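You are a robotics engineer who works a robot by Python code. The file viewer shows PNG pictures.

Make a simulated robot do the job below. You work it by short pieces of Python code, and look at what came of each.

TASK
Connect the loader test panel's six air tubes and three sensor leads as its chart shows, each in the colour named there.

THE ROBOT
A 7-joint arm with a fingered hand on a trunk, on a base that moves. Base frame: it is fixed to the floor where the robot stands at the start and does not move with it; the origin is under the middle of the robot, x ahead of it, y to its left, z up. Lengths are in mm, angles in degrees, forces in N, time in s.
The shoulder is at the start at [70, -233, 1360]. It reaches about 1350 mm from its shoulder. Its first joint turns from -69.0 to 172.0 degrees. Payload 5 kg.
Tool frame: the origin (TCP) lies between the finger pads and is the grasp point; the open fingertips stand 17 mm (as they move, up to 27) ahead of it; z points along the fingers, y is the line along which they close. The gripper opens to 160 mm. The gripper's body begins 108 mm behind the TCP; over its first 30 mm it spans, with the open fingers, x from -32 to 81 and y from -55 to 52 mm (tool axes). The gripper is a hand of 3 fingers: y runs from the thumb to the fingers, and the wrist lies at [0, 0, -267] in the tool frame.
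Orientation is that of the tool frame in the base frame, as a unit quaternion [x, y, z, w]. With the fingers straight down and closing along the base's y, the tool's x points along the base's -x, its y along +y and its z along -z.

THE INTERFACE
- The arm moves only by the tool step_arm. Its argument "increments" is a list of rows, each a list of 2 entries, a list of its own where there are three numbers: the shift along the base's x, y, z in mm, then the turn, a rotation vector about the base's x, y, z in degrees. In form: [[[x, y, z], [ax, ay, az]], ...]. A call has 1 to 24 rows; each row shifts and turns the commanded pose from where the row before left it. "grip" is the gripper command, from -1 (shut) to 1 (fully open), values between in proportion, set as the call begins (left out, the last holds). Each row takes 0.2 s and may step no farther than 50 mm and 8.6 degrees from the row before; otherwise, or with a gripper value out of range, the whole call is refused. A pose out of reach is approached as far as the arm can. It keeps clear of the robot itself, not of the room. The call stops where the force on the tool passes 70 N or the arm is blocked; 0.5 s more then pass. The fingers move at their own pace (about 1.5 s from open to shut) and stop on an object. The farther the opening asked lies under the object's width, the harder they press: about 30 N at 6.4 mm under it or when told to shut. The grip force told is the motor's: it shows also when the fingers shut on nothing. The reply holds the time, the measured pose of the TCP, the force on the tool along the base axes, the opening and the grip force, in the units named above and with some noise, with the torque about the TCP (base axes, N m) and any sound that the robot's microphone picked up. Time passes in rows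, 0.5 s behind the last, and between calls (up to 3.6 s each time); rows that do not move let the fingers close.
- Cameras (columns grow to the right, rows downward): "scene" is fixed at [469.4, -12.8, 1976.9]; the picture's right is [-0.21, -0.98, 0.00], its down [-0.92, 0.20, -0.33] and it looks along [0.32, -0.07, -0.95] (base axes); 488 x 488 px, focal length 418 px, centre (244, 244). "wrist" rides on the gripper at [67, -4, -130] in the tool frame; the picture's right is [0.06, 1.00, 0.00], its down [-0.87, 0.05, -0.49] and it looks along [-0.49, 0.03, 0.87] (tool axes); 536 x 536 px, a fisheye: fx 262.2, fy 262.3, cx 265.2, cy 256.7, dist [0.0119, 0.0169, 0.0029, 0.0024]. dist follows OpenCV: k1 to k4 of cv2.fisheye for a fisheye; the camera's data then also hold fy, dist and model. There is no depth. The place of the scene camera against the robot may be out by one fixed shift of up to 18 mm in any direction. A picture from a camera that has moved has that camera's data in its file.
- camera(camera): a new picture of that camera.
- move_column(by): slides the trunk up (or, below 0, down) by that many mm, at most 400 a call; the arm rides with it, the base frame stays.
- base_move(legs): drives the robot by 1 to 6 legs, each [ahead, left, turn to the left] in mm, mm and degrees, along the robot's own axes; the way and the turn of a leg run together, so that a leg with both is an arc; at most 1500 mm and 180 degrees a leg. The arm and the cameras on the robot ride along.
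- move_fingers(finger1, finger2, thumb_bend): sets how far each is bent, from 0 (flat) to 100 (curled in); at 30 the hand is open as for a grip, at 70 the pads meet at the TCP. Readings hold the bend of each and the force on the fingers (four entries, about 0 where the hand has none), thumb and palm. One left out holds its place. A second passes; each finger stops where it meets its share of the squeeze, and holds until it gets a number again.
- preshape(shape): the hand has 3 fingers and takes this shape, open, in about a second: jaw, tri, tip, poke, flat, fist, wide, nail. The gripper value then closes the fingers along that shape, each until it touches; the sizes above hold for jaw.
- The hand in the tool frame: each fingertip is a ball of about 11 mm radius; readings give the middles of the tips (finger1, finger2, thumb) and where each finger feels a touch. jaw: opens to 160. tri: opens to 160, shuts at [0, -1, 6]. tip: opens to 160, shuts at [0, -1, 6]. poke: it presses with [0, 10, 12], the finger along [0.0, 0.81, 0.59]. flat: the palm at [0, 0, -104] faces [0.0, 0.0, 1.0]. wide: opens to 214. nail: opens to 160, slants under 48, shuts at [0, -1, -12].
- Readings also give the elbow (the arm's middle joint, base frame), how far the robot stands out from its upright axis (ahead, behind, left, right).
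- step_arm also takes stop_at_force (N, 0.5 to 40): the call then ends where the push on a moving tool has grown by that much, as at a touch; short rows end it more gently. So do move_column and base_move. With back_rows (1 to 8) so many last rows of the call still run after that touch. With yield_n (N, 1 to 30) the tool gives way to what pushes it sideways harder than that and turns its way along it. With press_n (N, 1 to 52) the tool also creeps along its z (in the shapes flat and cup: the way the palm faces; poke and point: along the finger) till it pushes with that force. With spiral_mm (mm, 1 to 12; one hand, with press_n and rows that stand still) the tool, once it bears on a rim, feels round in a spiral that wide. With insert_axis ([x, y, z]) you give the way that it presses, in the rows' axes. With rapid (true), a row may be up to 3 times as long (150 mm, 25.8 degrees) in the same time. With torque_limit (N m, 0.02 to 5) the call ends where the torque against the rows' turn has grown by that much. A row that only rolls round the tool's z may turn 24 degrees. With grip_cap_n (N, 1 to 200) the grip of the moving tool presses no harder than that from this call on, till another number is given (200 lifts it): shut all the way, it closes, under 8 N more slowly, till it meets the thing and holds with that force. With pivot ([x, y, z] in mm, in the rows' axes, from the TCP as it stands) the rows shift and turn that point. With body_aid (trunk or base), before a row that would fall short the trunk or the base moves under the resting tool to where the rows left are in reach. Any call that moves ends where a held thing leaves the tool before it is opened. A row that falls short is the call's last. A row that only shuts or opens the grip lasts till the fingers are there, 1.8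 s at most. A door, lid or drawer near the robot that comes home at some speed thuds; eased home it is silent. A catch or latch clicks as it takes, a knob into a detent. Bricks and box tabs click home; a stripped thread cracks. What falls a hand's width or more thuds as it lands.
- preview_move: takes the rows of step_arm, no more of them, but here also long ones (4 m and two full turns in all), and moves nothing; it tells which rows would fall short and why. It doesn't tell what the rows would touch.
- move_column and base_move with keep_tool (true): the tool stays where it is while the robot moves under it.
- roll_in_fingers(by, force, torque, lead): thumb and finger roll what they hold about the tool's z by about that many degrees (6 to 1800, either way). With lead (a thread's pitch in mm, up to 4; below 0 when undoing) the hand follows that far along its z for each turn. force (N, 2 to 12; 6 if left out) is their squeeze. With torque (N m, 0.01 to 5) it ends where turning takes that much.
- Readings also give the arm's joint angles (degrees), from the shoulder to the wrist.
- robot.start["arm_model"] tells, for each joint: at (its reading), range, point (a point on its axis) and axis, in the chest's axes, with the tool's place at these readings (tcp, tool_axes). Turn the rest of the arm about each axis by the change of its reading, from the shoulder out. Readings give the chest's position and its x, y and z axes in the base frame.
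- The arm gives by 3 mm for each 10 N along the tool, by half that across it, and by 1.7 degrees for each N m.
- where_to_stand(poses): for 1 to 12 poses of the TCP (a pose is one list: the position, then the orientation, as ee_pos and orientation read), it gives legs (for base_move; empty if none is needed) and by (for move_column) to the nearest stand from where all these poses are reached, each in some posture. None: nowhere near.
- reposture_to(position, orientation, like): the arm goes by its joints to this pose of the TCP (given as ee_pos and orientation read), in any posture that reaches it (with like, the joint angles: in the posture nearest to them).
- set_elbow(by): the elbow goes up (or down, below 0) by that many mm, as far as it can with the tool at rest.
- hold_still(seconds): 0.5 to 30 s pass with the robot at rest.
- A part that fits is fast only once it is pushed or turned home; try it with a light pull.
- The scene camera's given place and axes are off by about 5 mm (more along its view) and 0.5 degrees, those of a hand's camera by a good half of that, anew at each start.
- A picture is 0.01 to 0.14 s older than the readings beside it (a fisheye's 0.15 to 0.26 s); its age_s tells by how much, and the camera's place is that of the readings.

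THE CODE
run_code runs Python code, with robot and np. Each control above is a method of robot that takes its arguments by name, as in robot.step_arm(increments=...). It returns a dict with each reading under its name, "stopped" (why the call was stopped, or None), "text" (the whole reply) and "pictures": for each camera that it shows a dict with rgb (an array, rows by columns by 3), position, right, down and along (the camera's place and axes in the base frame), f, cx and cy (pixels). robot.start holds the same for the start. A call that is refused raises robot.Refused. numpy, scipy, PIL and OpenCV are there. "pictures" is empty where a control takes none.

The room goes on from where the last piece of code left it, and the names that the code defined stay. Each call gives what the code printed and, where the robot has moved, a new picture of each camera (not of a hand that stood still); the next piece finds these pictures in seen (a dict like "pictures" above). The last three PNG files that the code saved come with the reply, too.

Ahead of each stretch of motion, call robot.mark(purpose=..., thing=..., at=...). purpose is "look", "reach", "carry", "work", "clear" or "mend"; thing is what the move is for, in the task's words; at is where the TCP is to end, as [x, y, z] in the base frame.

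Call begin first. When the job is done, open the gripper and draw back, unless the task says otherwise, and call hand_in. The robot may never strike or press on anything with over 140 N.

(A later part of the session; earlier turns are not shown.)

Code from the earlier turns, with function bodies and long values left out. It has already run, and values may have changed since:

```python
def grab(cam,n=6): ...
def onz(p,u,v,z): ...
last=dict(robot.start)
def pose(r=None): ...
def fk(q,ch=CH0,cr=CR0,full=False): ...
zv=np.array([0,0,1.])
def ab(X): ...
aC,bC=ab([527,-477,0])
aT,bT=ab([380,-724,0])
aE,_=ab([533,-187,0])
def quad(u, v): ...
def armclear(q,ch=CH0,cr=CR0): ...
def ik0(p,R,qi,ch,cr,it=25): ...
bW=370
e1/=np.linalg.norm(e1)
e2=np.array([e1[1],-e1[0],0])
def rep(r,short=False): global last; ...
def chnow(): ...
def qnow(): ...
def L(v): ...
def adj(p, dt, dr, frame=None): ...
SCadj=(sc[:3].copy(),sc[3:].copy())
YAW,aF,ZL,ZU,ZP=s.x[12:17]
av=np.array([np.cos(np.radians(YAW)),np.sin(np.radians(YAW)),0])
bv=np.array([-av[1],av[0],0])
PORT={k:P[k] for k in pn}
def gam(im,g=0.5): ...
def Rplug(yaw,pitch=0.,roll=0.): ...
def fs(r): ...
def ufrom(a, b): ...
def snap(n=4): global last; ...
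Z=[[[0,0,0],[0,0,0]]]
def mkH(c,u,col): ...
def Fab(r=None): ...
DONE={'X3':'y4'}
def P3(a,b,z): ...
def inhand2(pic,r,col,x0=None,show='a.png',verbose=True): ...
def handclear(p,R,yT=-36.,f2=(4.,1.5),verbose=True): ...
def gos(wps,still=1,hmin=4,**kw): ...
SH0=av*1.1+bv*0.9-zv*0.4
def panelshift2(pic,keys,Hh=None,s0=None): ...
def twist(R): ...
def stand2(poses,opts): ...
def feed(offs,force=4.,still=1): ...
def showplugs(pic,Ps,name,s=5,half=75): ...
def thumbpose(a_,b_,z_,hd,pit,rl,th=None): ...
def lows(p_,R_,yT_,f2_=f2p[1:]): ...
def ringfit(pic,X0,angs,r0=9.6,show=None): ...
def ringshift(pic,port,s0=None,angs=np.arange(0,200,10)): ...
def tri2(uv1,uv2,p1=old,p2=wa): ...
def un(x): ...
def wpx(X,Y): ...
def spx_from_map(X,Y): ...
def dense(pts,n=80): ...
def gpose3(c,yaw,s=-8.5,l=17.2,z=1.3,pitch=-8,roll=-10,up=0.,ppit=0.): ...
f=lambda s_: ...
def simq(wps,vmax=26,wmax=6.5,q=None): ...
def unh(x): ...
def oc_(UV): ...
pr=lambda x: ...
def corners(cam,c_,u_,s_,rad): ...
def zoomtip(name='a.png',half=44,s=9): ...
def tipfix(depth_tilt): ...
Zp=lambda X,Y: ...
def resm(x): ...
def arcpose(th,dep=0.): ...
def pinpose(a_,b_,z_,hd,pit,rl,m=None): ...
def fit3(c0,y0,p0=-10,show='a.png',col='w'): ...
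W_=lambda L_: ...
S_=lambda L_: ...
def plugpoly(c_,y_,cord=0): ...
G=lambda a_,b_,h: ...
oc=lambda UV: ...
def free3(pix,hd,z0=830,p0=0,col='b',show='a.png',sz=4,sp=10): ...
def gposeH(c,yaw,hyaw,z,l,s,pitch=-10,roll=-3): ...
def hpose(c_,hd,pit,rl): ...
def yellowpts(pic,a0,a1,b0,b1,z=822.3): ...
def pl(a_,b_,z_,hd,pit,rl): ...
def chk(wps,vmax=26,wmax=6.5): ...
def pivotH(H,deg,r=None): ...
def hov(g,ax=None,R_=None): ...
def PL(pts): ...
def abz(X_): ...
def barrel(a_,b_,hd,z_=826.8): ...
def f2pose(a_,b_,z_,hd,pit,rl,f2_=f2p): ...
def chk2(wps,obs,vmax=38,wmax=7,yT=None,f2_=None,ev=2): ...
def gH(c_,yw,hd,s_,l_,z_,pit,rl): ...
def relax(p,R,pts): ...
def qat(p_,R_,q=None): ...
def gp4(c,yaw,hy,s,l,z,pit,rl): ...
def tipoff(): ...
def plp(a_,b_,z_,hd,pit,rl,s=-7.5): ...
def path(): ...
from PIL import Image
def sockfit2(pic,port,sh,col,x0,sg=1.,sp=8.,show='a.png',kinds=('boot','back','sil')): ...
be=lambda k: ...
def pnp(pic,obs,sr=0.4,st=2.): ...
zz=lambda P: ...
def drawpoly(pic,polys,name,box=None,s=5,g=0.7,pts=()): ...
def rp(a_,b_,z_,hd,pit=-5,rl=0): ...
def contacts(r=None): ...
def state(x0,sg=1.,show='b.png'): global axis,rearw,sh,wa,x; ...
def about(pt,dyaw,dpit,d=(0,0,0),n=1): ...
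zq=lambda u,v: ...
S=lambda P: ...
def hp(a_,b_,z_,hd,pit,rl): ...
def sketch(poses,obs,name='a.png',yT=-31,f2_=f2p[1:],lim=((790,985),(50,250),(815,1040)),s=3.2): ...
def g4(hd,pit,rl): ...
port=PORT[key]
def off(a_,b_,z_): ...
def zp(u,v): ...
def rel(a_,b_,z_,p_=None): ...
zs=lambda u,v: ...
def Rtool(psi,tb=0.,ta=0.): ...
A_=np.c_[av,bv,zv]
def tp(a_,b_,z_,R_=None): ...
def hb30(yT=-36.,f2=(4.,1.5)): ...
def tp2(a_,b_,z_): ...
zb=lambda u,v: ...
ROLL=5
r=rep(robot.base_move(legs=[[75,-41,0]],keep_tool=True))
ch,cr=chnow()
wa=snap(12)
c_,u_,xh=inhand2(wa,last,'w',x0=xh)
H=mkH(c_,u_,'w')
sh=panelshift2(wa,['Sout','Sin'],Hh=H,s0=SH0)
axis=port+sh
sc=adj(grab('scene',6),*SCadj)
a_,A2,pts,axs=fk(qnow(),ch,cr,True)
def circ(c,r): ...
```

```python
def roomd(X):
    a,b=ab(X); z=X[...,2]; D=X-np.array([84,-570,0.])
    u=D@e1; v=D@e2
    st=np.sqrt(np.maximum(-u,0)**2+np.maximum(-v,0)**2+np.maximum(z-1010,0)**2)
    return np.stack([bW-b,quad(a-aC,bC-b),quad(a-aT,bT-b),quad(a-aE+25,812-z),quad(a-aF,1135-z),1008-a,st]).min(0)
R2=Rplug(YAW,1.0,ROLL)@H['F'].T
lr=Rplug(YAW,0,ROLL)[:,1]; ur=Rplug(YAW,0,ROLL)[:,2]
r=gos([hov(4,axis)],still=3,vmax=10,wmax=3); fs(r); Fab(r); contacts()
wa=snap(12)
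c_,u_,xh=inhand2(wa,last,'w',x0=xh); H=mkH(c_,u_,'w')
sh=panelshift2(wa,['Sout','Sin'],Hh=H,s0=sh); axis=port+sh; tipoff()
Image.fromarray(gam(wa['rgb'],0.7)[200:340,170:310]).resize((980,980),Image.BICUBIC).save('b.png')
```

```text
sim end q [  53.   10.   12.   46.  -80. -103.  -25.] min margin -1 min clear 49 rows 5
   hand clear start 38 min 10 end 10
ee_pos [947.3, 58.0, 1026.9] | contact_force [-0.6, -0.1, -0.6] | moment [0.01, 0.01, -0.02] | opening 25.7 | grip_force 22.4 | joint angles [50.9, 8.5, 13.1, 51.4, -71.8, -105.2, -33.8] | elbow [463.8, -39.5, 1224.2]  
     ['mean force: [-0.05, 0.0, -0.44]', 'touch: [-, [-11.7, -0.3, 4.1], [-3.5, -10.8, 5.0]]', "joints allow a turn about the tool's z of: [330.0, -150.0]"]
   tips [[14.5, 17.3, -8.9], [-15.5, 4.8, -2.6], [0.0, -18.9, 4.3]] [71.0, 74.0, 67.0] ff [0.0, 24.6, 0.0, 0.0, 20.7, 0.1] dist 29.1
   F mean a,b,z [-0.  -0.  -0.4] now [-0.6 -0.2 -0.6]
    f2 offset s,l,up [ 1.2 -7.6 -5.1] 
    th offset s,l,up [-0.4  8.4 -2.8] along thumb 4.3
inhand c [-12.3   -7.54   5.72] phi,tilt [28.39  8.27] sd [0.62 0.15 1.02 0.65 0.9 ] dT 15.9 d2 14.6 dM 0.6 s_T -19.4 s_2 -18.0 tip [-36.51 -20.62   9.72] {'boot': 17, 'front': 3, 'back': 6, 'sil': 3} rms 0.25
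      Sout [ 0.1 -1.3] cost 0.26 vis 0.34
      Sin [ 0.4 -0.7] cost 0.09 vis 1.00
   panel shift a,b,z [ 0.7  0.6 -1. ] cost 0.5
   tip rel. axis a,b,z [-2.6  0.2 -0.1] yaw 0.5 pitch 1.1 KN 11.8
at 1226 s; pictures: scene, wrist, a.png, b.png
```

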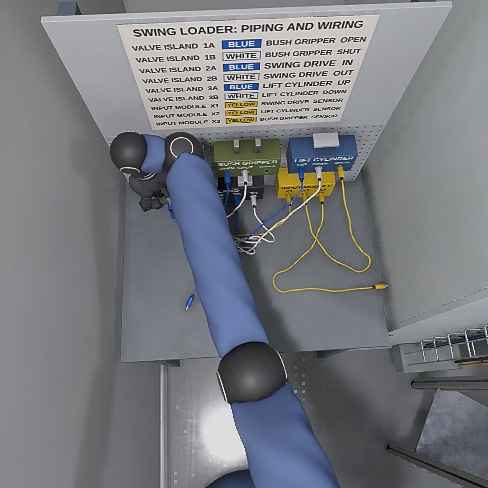

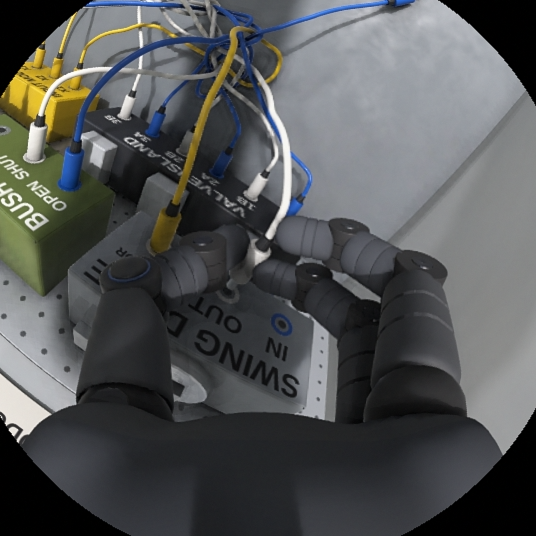

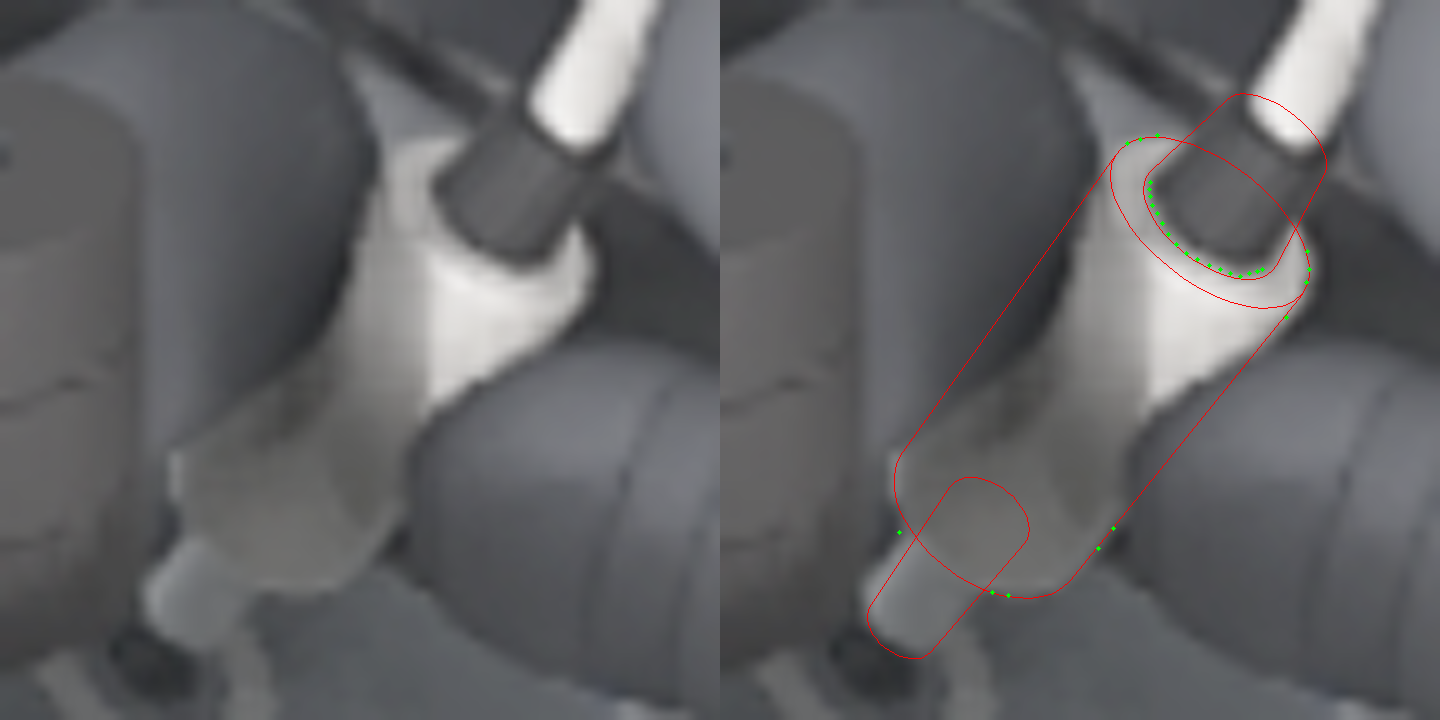

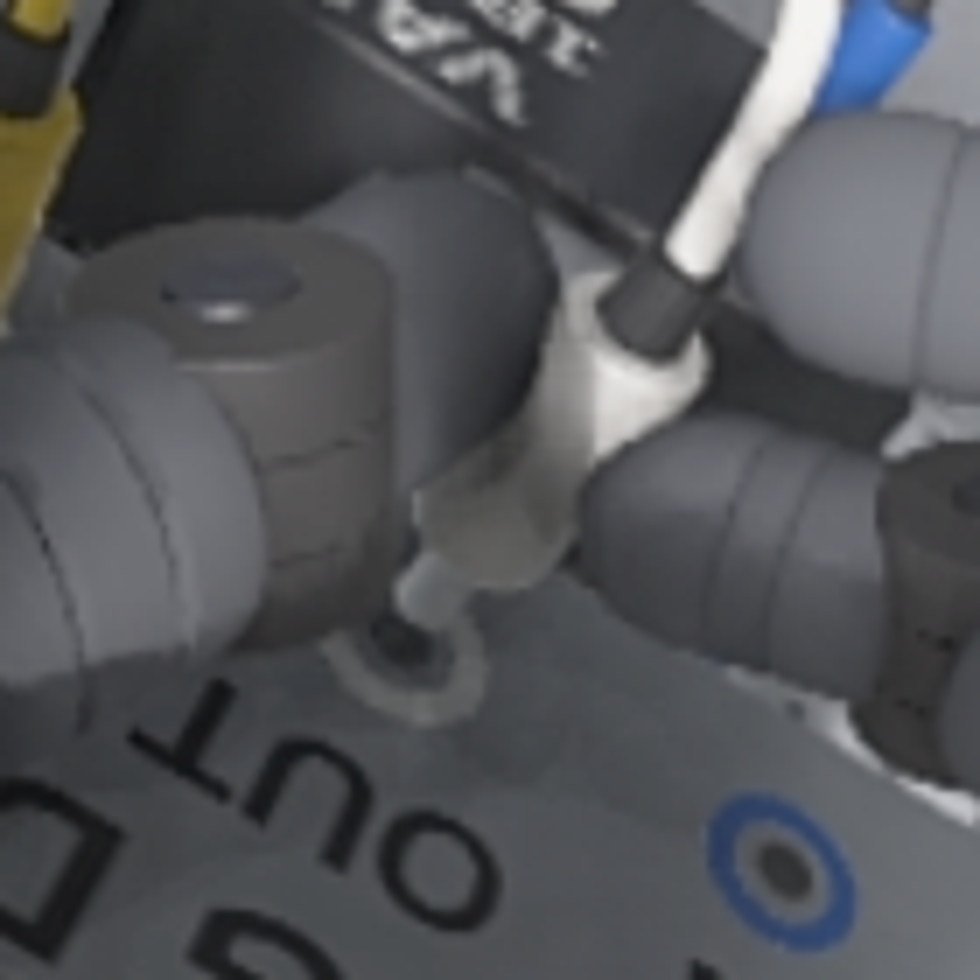

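```python
robot.mark(purpose='work',thing='white air tube plug into SWING DRIVE OUT',at=L(hov(-14,axis)[0]))
H=mkH(np.array([-11.95,-7.7,5.4]),ufrom(29.0,9.3),'w'); o_=tipoff()
r=feed([(3,-o_[1],-o_[2],0),(6,-o_[1],-o_[2],0),(9,-o_[1],-o_[2],0),(12,-o_[1],-o_[2],0.5)],force=4,still=3); contacts(); tipoff()
state([6,0,1],sg=3)
```

```text
tip rel. axis a,b,z [-2.9 -0.4 -0.3] yaw -0.2 pitch 0.2 KN 11.8
   hand clear {'f1': 44.9, 'f2': 12.5, 'th': -2.4, 'body': 31.3}
   link 5.5
ee_pos [956.8, 57.0, 1026.9] | contact_force [2.7, 0.4, -0.7] | moment [0.03, -0.04, 0.07] | opening 25.7 | grip_force 22.2 | joint angles [50.9, 9.9, 9.7, 51.3, -66.7, -102.4, -37.3] | elbow [466.5, -48.1, 1224.9] | STOP stopped in row 6: the force on the tool changed by as much as was asked; the commanded pose now lies on the row's line, as far along as the tool got
     ['mean force: [-4.67, -0.27, -0.91]', 'touch: [-, [-10.7, 0.3, 4.0], [-4.1, -11.3, 4.7]]', "joints allow a turn about the tool's z of: [340.0, -150.0]", "stopped in row 6: the force on the tool changed by as much as was asked; the commanded pose now lies on the row's line, as far along as the tool got"]
   tips [[15.2, 15.7, -8.4], [-14.8, 5.7, -1.5], [0.2, -18.2, 4.7]] [72.0, 74.0, 67.0] ff [0.1, 24.5, 0.0, 0.0, 20.2, 0.1] dist 28.9
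   F mean a,b,z [-4.6 -1.  -0.9] now [ 2.6  0.8 -0.7]
   dist 28.9  f2 touch offset [ 4.1 -5.4  5.5] 8.7  thumb offset [-4.3  6.9  0. ]
    f2 offset s,l,up [ 0.7 -7.7 -4. ] 
    th offset s,l,up [ 0.6  8.  -1.6] along thumb 3.1
   tip rel. axis a,b,z [ 5.9 -0.9  1.7] yaw -0.3 pitch 0.6 KN 3.7
   ring shift b,z [0.08 0.17] n 9 rms 0.26
   panel shift a,b,z [ 0.7  0.7 -1. ]
   sockfit gap 7.5 yaw 0.9 pitch 3.6 db 0.1 dz -0.0 sd [0.7 0.6 1.5] {'boot': 17, 'front': 0, 'back': 6, 'sil': 2} rms 0.27
    f2 [-26.8  12.9   3.8] th [-27.3 -15.9   1.2] touch-f2 [-26.8   5.5  -0.8] touch-th [-26.9  -7.8   0.2]
   axis rel. tips mid s,l,up [ 0.9  0.8 -4.3]  tips ahead of rear 8.3  axis pt rel. socket axis b,z [-0.3 -1.8]
at 1228 s; pictures: scene, wrist, b.png
```

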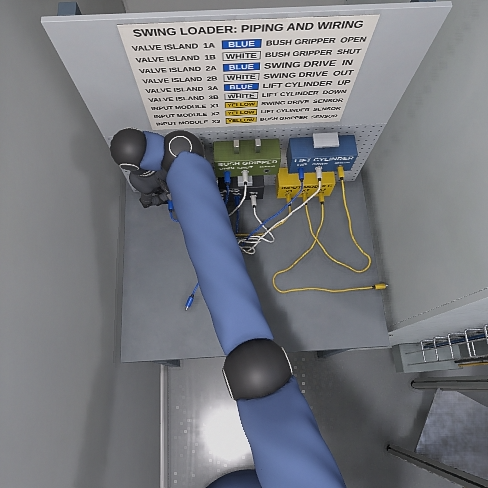

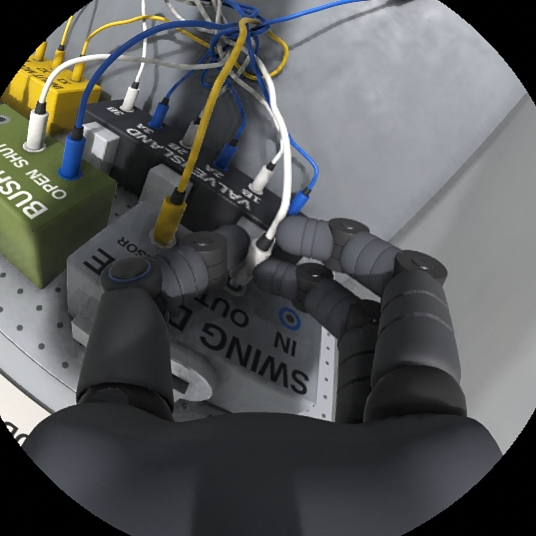

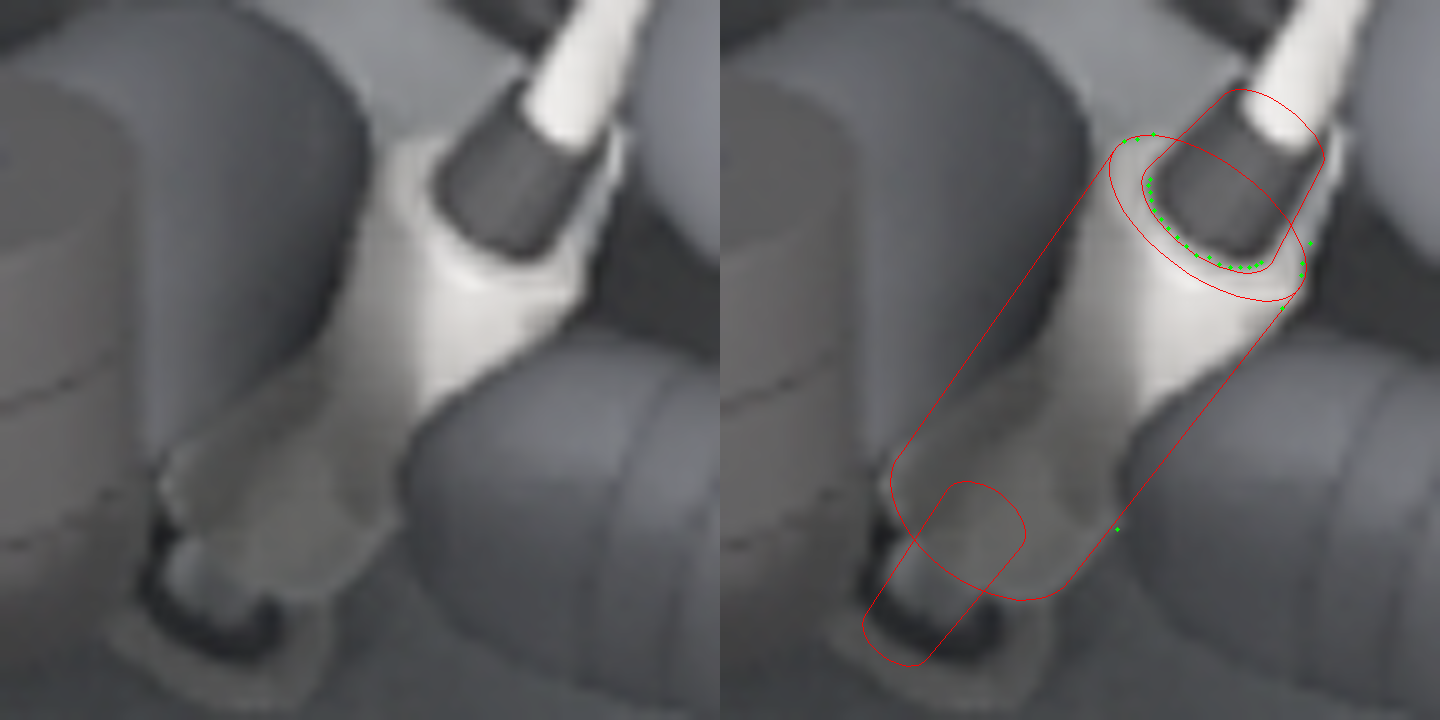

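```python
tipoff()
c_,u_,xh2=inhand2(wa,last,'w',x0=xh); p,R=pose(); cw=p+R@c_-axis; uw=R@u_
print('centre rel axis',(A_.T@cw).round(1),'yaw %.1f pitch %.1f'%(np.degrees(np.arctan2(uw@bv,uw@av)),np.degrees(np.arcsin(uw[2]))),'at mouth',(A_.T@(cw-uw*(cw@av)/(uw@av))).round(1))
```

```text
tip rel. axis a,b,z [ 6.1 -1.  -0.2] yaw -0.1 pitch 0.7 KN 3.4
inhand c [-12.55  -7.43   6.13] phi,tilt [29.51  5.18] sd [0.62 0.22 1.   0.97 0.98] dT 15.7 d2 14.5 dM 1.5 s_T -19.7 s_2 -19.0 tip [-36.65 -21.06   8.64] {'boot': 17, 'front': 3, 'back': 6, 'sil': 1} rms 0.26
centre rel axis [-21.2  -0.5  -1.2] yaw -0.1 pitch 4.8 at mouth [-0.  -0.5  0.5]
at 1228 s; pictures: a.png
```

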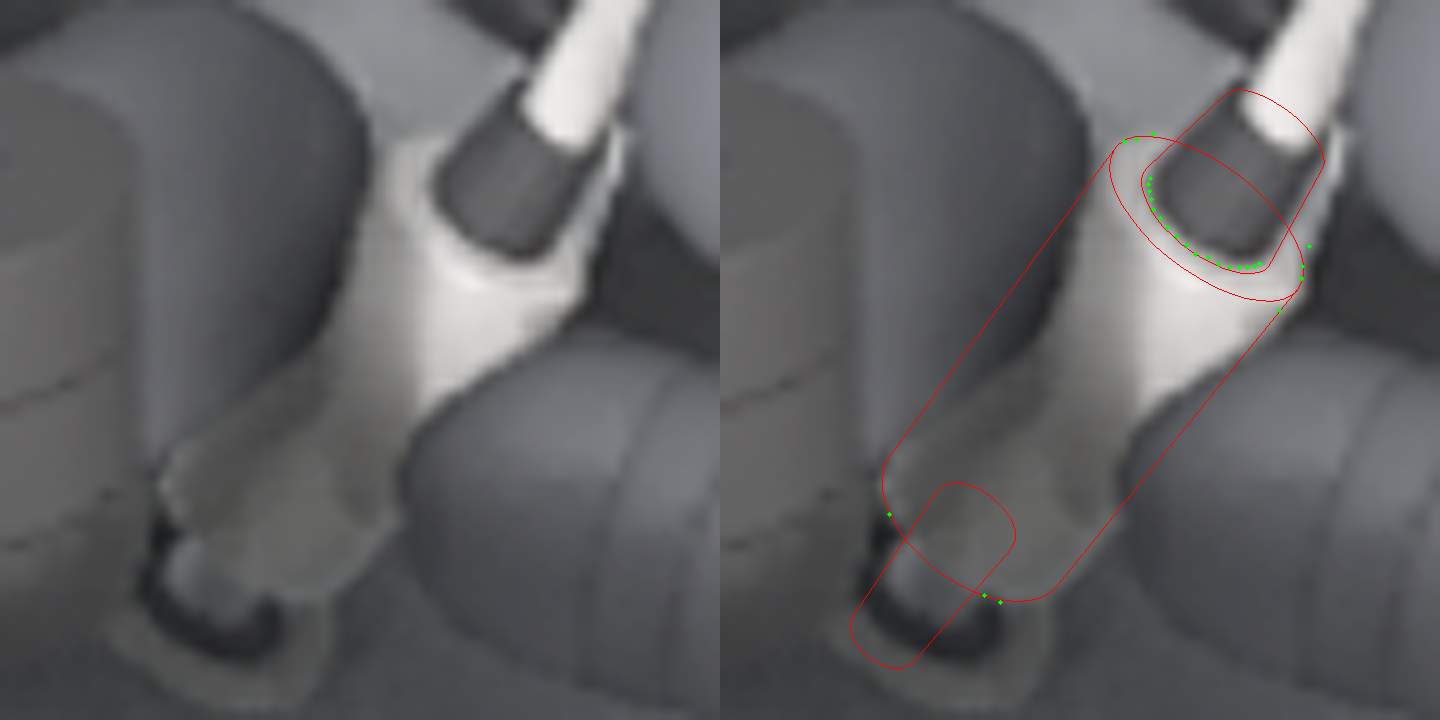

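```python
r=feed([(0.8,0.3,1.6,1.0),(2.6,0.5,2.1,2.5),(4.6,0.5,2.2,3.5),(6.5,0.5,2.2,4.5)],force=13,still=2); contacts()
state([4,0,2],sg=3); tipoff(); print(last.get('sound'))
```

```text
hand clear {'f1': 41.7, 'f2': 8.6, 'th': -1.3, 'body': 35.9}
   link 5.6
ee_pos [961.1, 55.9, 1026.5] | contact_force [-7.9, 0.9, -2.8] | moment [0.0, 0.11, -0.03] | opening 25.1 | grip_force 21.6 | joint angles [49.1, 11.7, 4.7, 54.9, -65.9, -98.6, -35.2] | elbow [457.4, -65.8, 1215.5]  
     ['mean force: [-7.6, 0.81, -2.68]', 'touch: [-, [-11.6, 0.7, 3.0], [-4.4, -10.5, 4.8]]', "joints allow a turn about the tool's z of: [340.0, -150.0]"]
   tips [[15.2, 15.7, -8.4], [-14.8, 5.7, -1.5], [0.2, -18.2, 4.7]] [72.0, 73.0, 67.0] ff [0.0, 22.2, 0.0, 0.1, 20.7, 0.1] dist 28.9
   F mean a,b,z [-7.6 -0.3 -2.7] now [-7.9 -0.3 -2.8]
   dist 28.9  f2 touch offset [ 3.2 -5.   4.5] 7.4  thumb offset [-4.6  7.7  0.1]
    f2 offset s,l,up [ 0.9 -6.7 -3. ] 
    th offset s,l,up [ 0.5  8.8 -1.9] along thumb 3.6
ring: too few
   sockfit gap 3.9 yaw 0.8 pitch 2.4 db 0.1 dz -0.0 sd [0.8 0.5 1.7] {'boot': 17, 'front': 0, 'back': 3, 'sil': 3} rms 0.23
    f2 [-23.2  12.2   5.3] th [-23.6 -16.5   2.7] touch-f2 [-22.5   5.8   1.7] touch-th [-23.1  -7.6   1.5]
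   axis rel. tips mid s,l,up [ 0.6  1.4 -5.2]  tips ahead of rear 8.3  axis pt rel. socket axis b,z [-0.3 -1.1]
   tip rel. axis a,b,z [ 9.9 -1.7  3.7] yaw -0.2 pitch 4.8 KN 4.4
None
at 1229 s; pictures: scene, wrist, b.png
```

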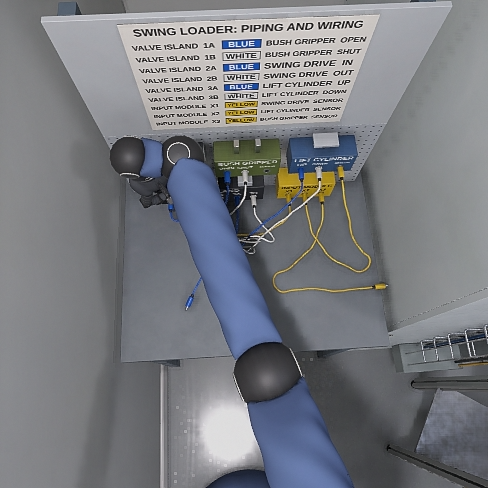

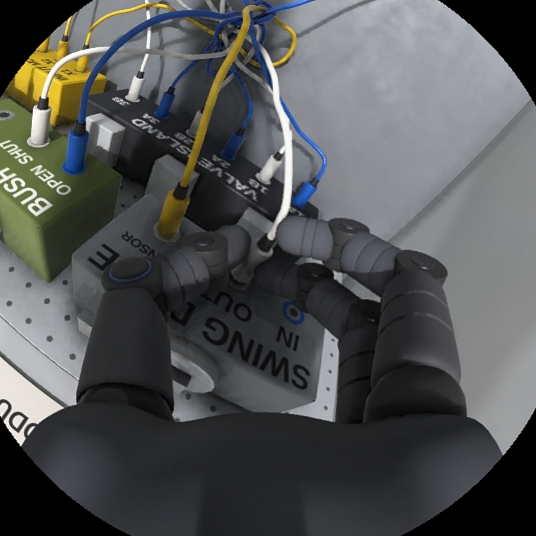

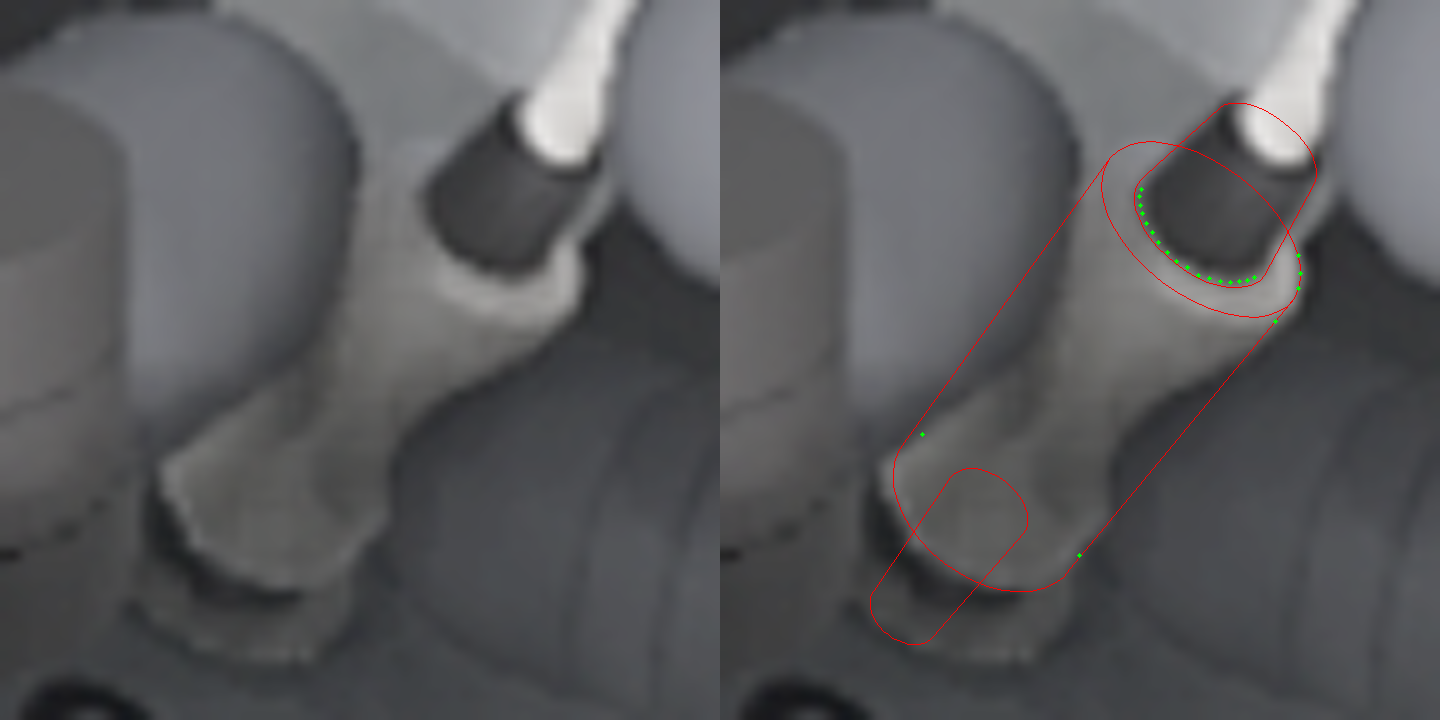

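```python
r=feed([(1.5,0.1,-0.3,0.7),(3,0.2,-0.5,1.4),(4.5,0.2,-0.6,2.0),(5.8,0.2,-0.6,2.2)],force=13,still=2); contacts()
state([1.5,0,2],sg=3); tipoff()
```

```text
hand clear {'f1': 38.8, 'f2': 5.4, 'th': -2.4, 'body': 35.1}
   link 4.2
ee_pos [966.5, 54.8, 1024.5] | contact_force [-12.0, -0.5, -2.3] | moment [0.0, 0.14, -0.04] | opening 24.7 | grip_force 21.9 | joint angles [48.8, 13.1, 1.3, 55.5, -64.6, -95.9, -34.2] | elbow [461.8, -79.7, 1212.4]  
     ['mean force: [-11.26, -0.25, -2.6]', 'touch: [-, [-11.3, 0.6, 3.0], [-4.1, -10.4, 4.6]]', "joints allow a turn about the tool's z of: [340.0, -160.0]", 'heard: snap']
   tips [[15.0, 16.0, -10.6], [-14.8, 5.7, -1.5], [-0.1, -15.7, 5.5]] [71.0, 73.0, 67.0] ff [0.0, 22.0, 0.1, 0.0, 21.4, 0.0] dist 26.9
   F mean a,b,z [-11.1  -1.9  -2.6] now [-11.8  -2.3  -2.3]
   dist 26.9  f2 touch offset [ 3.5 -5.1  4.5] 7.6  thumb offset [-4.   5.3 -0.9]
    f2 offset s,l,up [ 0.7 -7.  -3.1] 
    th offset s,l,up [ 0.7  6.7 -0.3] along thumb 1.6
ring: too few
   sockfit gap 1.9 yaw -1.0 pitch 0.5 db 0.0 dz -0.0 sd [1.2 0.7 2.4] {'boot': 17, 'front': 0, 'back': 1, 'sil': 0} rms 0.18
    f2 [-18.5  13.7   3.8] th [-19.5 -12.9  -0.1] touch-f2 [-17.9   7.    0.2] touch-th [-18.7  -6.3   0.1]
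   axis rel. tips mid s,l,up [ 0.1 -0.1 -2. ]  tips ahead of rear 10.6  axis pt rel. socket axis b,z [ 0.4 -0.2]
   tip rel. axis a,b,z [14.6 -0.3  3.3] yaw -0.3 pitch 6.7 KN 1.9
at 1231 s; pictures: scene, wrist, b.png
```

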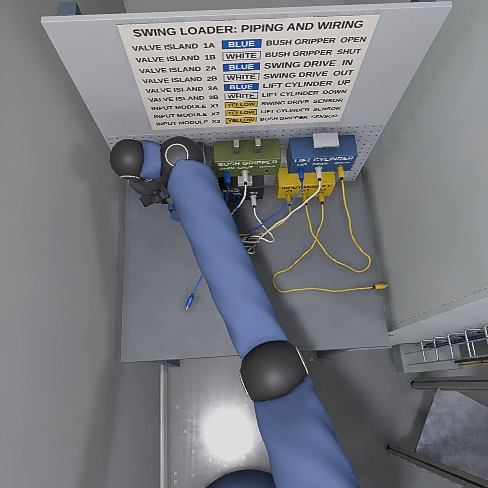

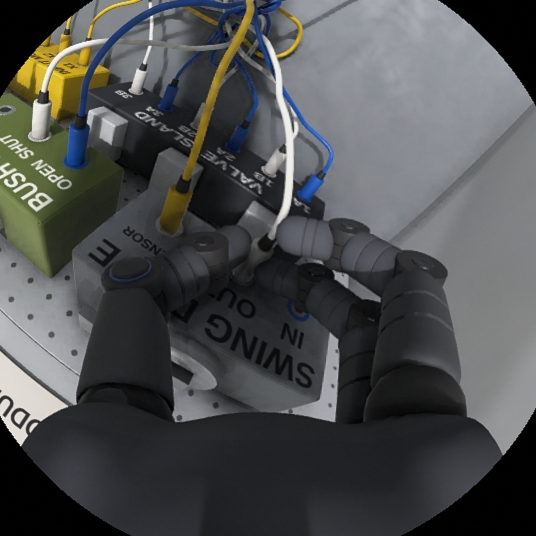

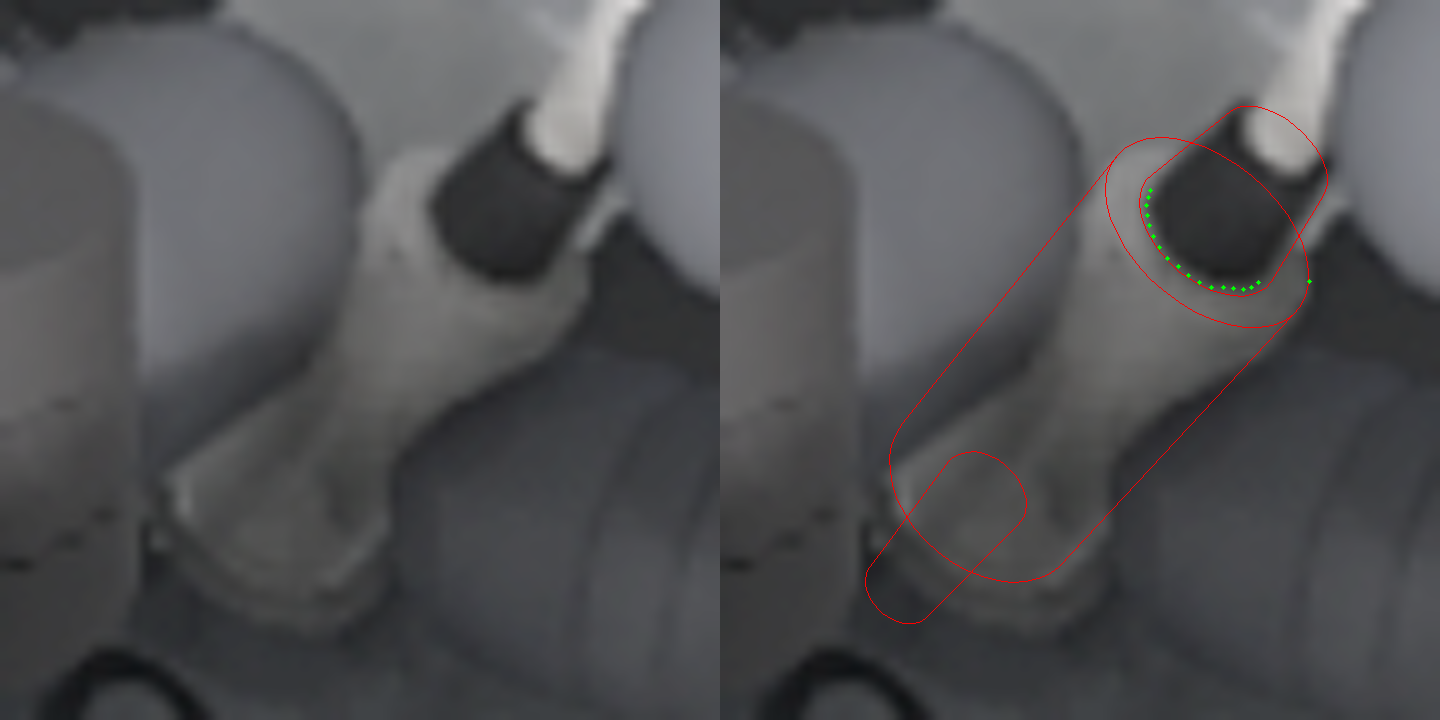

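```python
r=rep(robot.step_arm(increments=[[L(-av*2.0-zv*0.2),[0,0,0]]]*3+Z*3)); fs(r); Fab(r)
state([0.5,0,1],sg=2); tipoff()
```

```text
ee_pos [966.5, 55.3, 1025.9] | contact_force [8.2, -2.2, -2.4] | moment [0.03, 0.05, 0.01] | opening 24.7 | grip_force 22.6 | joint angles [48.3, 12.7, 2.2, 56.6, -65.1, -96.8, -34.1] | elbow [456.7, -77.4, 1209.0]  
     ['mean force: [6.46, -1.49, -2.22]', 'touch: [-, [-11.5, 1.1, 4.5], [-3.9, -9.7, 4.9]]', "joints allow a turn about the tool's z of: [340.0, -160.0]"]
   tips [[14.7, 16.0, -9.5], [-14.8, 5.7, -1.5], [-0.4, -17.3, 5.3]] [72.0, 73.0, 67.0] ff [0.1, 23.3, 0.1, 0.0, 20.7, 0.0] dist 28.0
   F mean a,b,z [ 6.6 -0.5 -2.2] now [ 8.4 -1.  -2.4]
   ring shift b,z [ 1.8  -0.38] n 8 rms 0.66
   panel shift a,b,z [ 0.4  2.4 -1. ]
   sockfit gap -0.2 yaw 4.9 pitch -0.0 db -0.1 dz -0.0 sd [0.8 0.6 1.6] {'boot': 17, 'front': 0, 'back': 4, 'sil': 1} rms 0.22
    f2 [-18.   10.4   5.3] th [-18.2 -17.3   2. ] touch-f2 [-17.1   4.1   0.2] touch-th [-18.7  -9.    1.1]
   axis rel. tips mid s,l,up [-0.   1.3 -3.8]  tips ahead of rear 9.1  axis pt rel. socket axis b,z [-1.8 -0. ]
   tip rel. axis a,b,z [15.  -3.6  5. ] yaw -0.5 pitch 6.9 KN 1.8
at 1232 s; pictures: scene, wrist, b.png
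```

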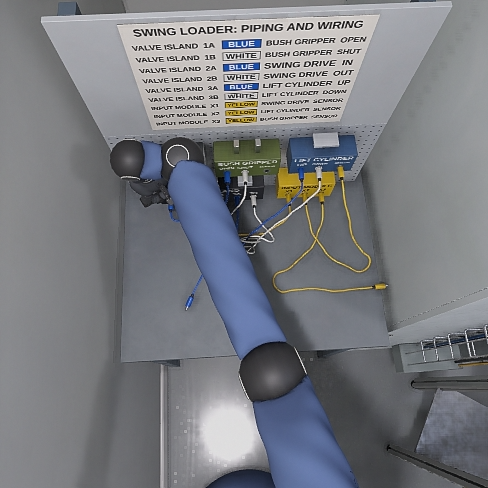

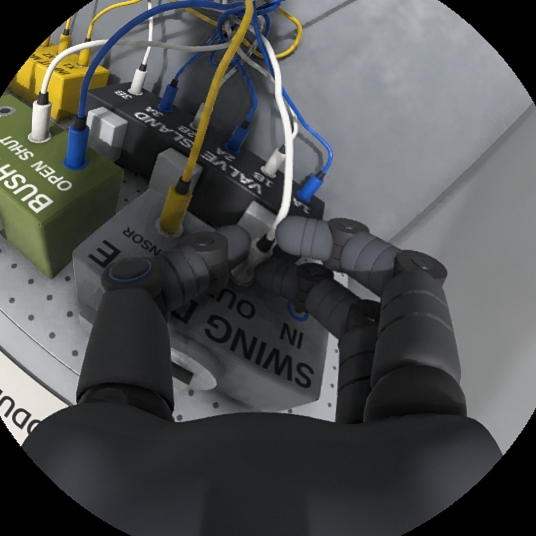

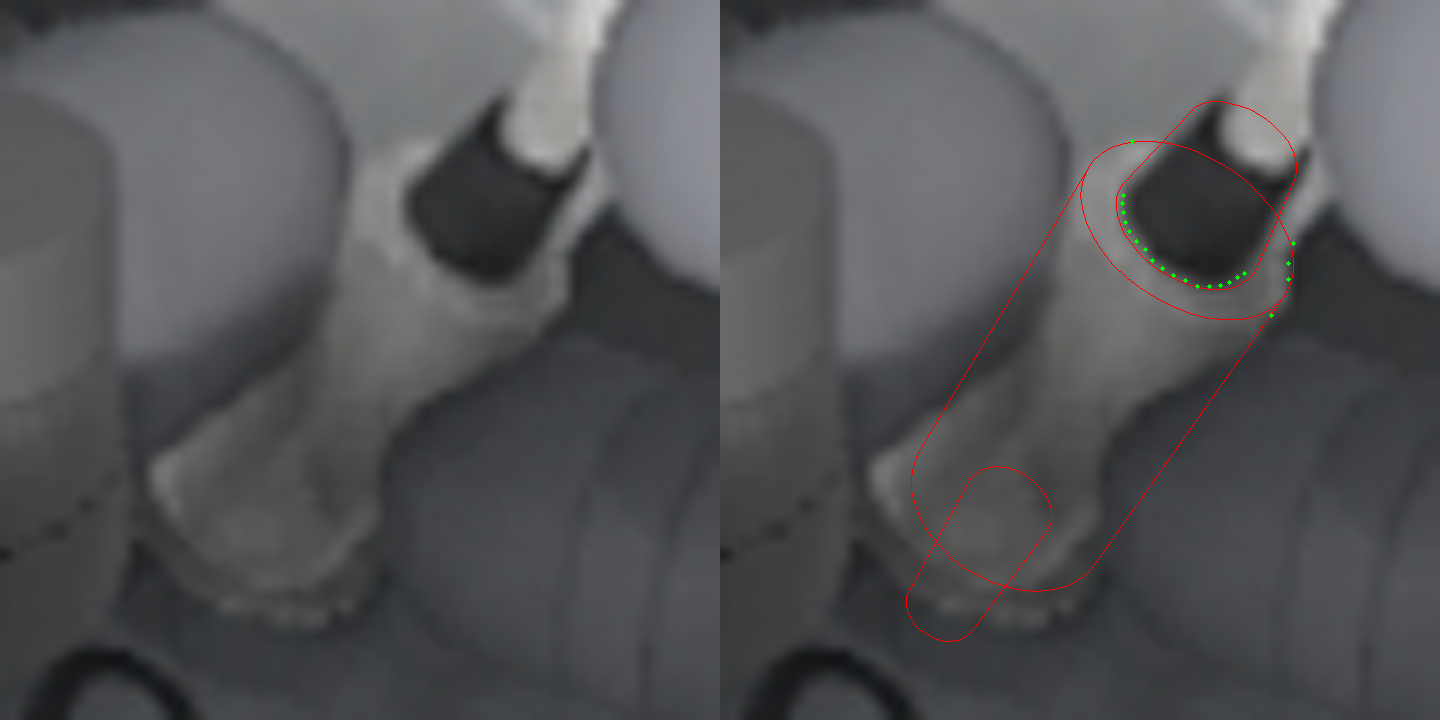

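```python
DONE.append('Sout') if isinstance(DONE,list) else None
print(DONE)
p,R=pose()
robot.mark(purpose='clear',thing='white air tube at SWING DRIVE OUT',at=L(p+ur*26-av*45))
r=rep(robot.move_fingers(thumb_bend=60.5,finger2=73)); fs(r); Fab(r)
p,R=pose()
r=rep(robot.step_arm(increments=[[L(ur*7-av*2.5),[0,0,0]],[L(ur*12-av*5),[0,0,0]],[L(ur*8-av*14),[0,0,0]],[L(ur*2-av*24),[0,0,0]]]+Z*2,stop_at_force=8)); fs(r); Fab(r)
wa=snap(8)
Image.fromarray(gam(wa['rgb'],0.7)[130:350,130:350]).resize((1100,1100),Image.BICUBIC).save('b.png')
sc=adj(grab('scene',10),*SCadj); drawpoly(sc,[],'c.png',box=(150,200,260,330),s=8)
```

```text
{'X3': 'y4', 'X2': 'y', 'LS': 'y', '3A': 'b', '3B': 'w', 'Ldown': 'w', 'X1': 'y', '2B': 'w3', '2A': 'b', '1B': 'w', 'Gshut': 'w', 'Lup': 'b', '1A': 'b', 'Gopen': 'b', 'SS': 'y'}
ee_pos [962.0, 59.9, 1027.9] | contact_force [-1.8, 3.3, 0.1] | moment [-0.01, -0.02, 0.06] | opening 37.8 | grip_force 1.9 | joint angles [48.2, 12.4, 2.3, 56.9, -65.3, -96.9, -34.1] | elbow [462.0, -76.5, 1206.6]  
     ['mean force: [0.46, 2.5, 1.34]', 'touch: [-, [-10.9, -3.6, 6.2], -]']
   tips [[14.7, 16.0, -9.5], [-15.4, 3.5, 3.7], [0.3, -31.7, 4.6]] [72.0, 73.0, 60.0] ff [0.1, 3.9, 0.0, 0.0, 0.1, 0.0] dist 38.6
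   F mean a,b,z [0.1 2.5 1.3] now [-2.3  3.   0.1]
ee_pos [918.1, 60.9, 1054.7] | contact_force [-0.1, -0.3, -0.5] | moment [0.0, 0.02, 0.0] | opening 37.8 | grip_force 0.0 | joint angles [43.7, 5.5, 13.6, 68.6, -65.5, -109.1, -40.5] | elbow [412.5, -28.2, 1167.5]  
     ['mean force: [-0.06, 0.09, -0.09]', "joints allow a turn about the tool's z of: [320.0, -140.0]"]
   tips [[14.7, 16.0, -9.5], [-15.7, 5.0, 1.8], [0.3, -31.7, 4.6]] [72.0, 73.0, 60.0] ff [0.1, 0.0, 0.0, 0.0, 0.0, 0.0] dist 40.1
   F mean a,b,z [-0.1  0.1 -0.1] now [-0.1 -0.3 -0.5]
at 1238 s; pictures: scene, wrist, b.png, c.png
```

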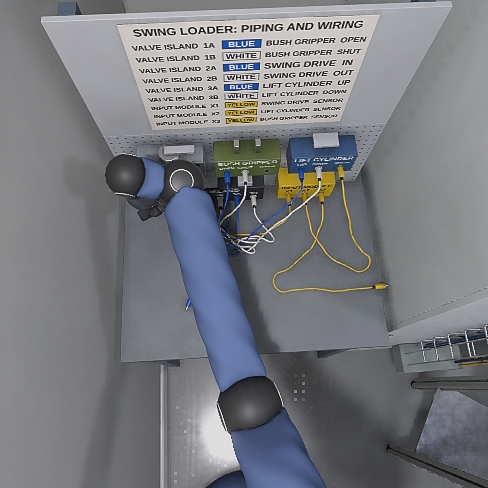

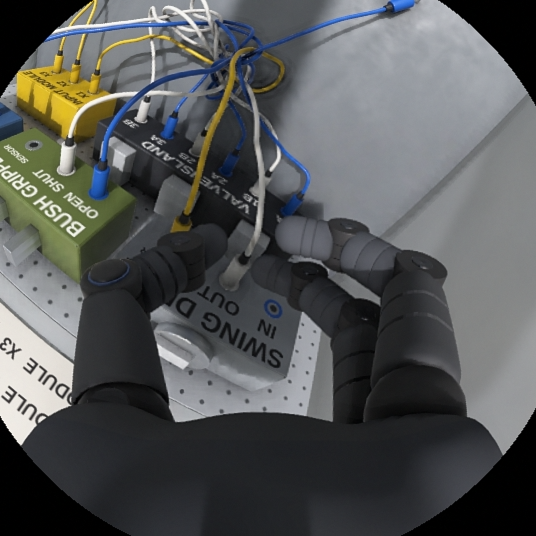

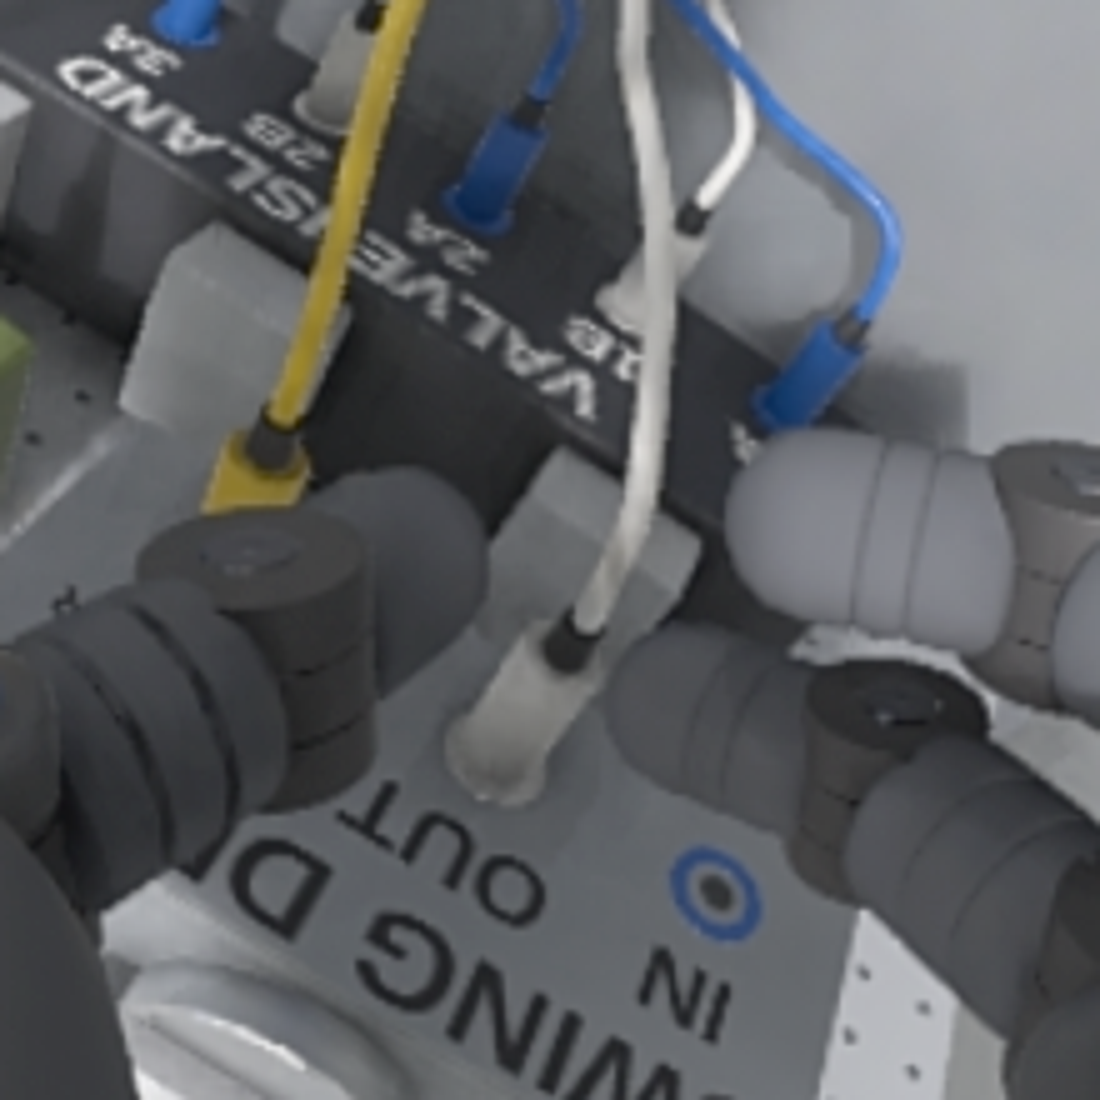

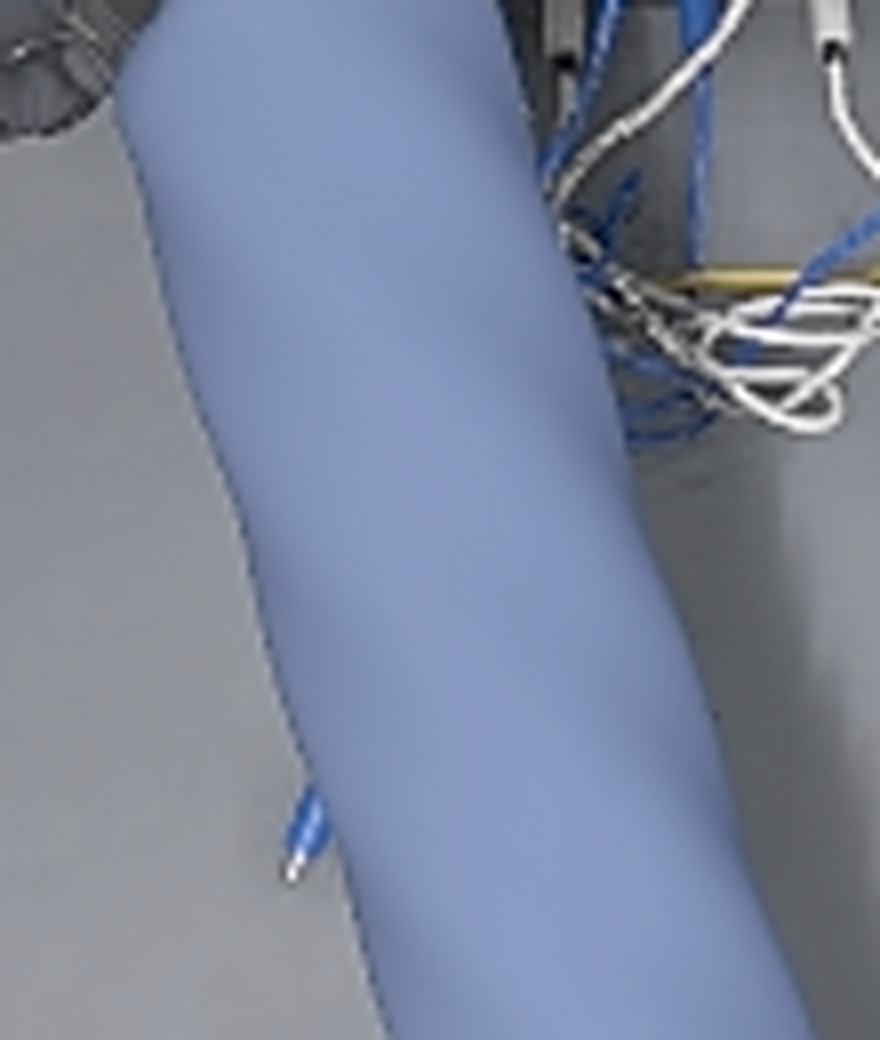

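```python
DONE['Sout']='w'
key='Sin'; port=PORT[key]; col='b'
zs=lambda u,v:(150+(u+.5)/8-.5,200+(v+.5)/8-.5)
print('tip',abz(onz(sc,*zs(291,877),826)).round(1),'front',abz(onz(sc,*zs(303,850),827)).round(1))
for q_ in [(402,5),(388,10),(360,18),(330,24),(300,33),(275,44),(252,55)]:
    print(q_,[abz(onz(wa,*q_,z_)).round()[:2].tolist() for z_ in (827,845,865,885)])
Image.fromarray(gam(wa['rgb'],0.8)[0:130,200:440]).resize((1200,650),Image.BICUBIC).save('b.png')
```

```text
tip [665.1 184.4 826. ] front [674.1 180.  827. ]
(402, 5) [[685.0, 177.0], [691.0, 177.0], [698.0, 177.0], [705.0, 177.0]]
(388, 10) [[700.0, 169.0], [706.0, 169.0], [712.0, 170.0], [718.0, 170.0]]
(360, 18) [[728.0, 150.0], [732.0, 152.0], [736.0, 153.0], [741.0, 154.0]]
(330, 24) [[754.0, 127.0], [757.0, 130.0], [760.0, 132.0], [763.0, 135.0]]
(300, 33) [[783.0, 105.0], [784.0, 108.0], [785.0, 113.0], [786.0, 117.0]]
(275, 44) [[810.0, 87.0], [810.0, 92.0], [809.0, 97.0], [809.0, 102.0]]
(252, 55) [[836.0, 69.0], [835.0, 75.0], [833.0, 81.0], [831.0, 87.0]]
at 1238 s; pictures: b.png
```

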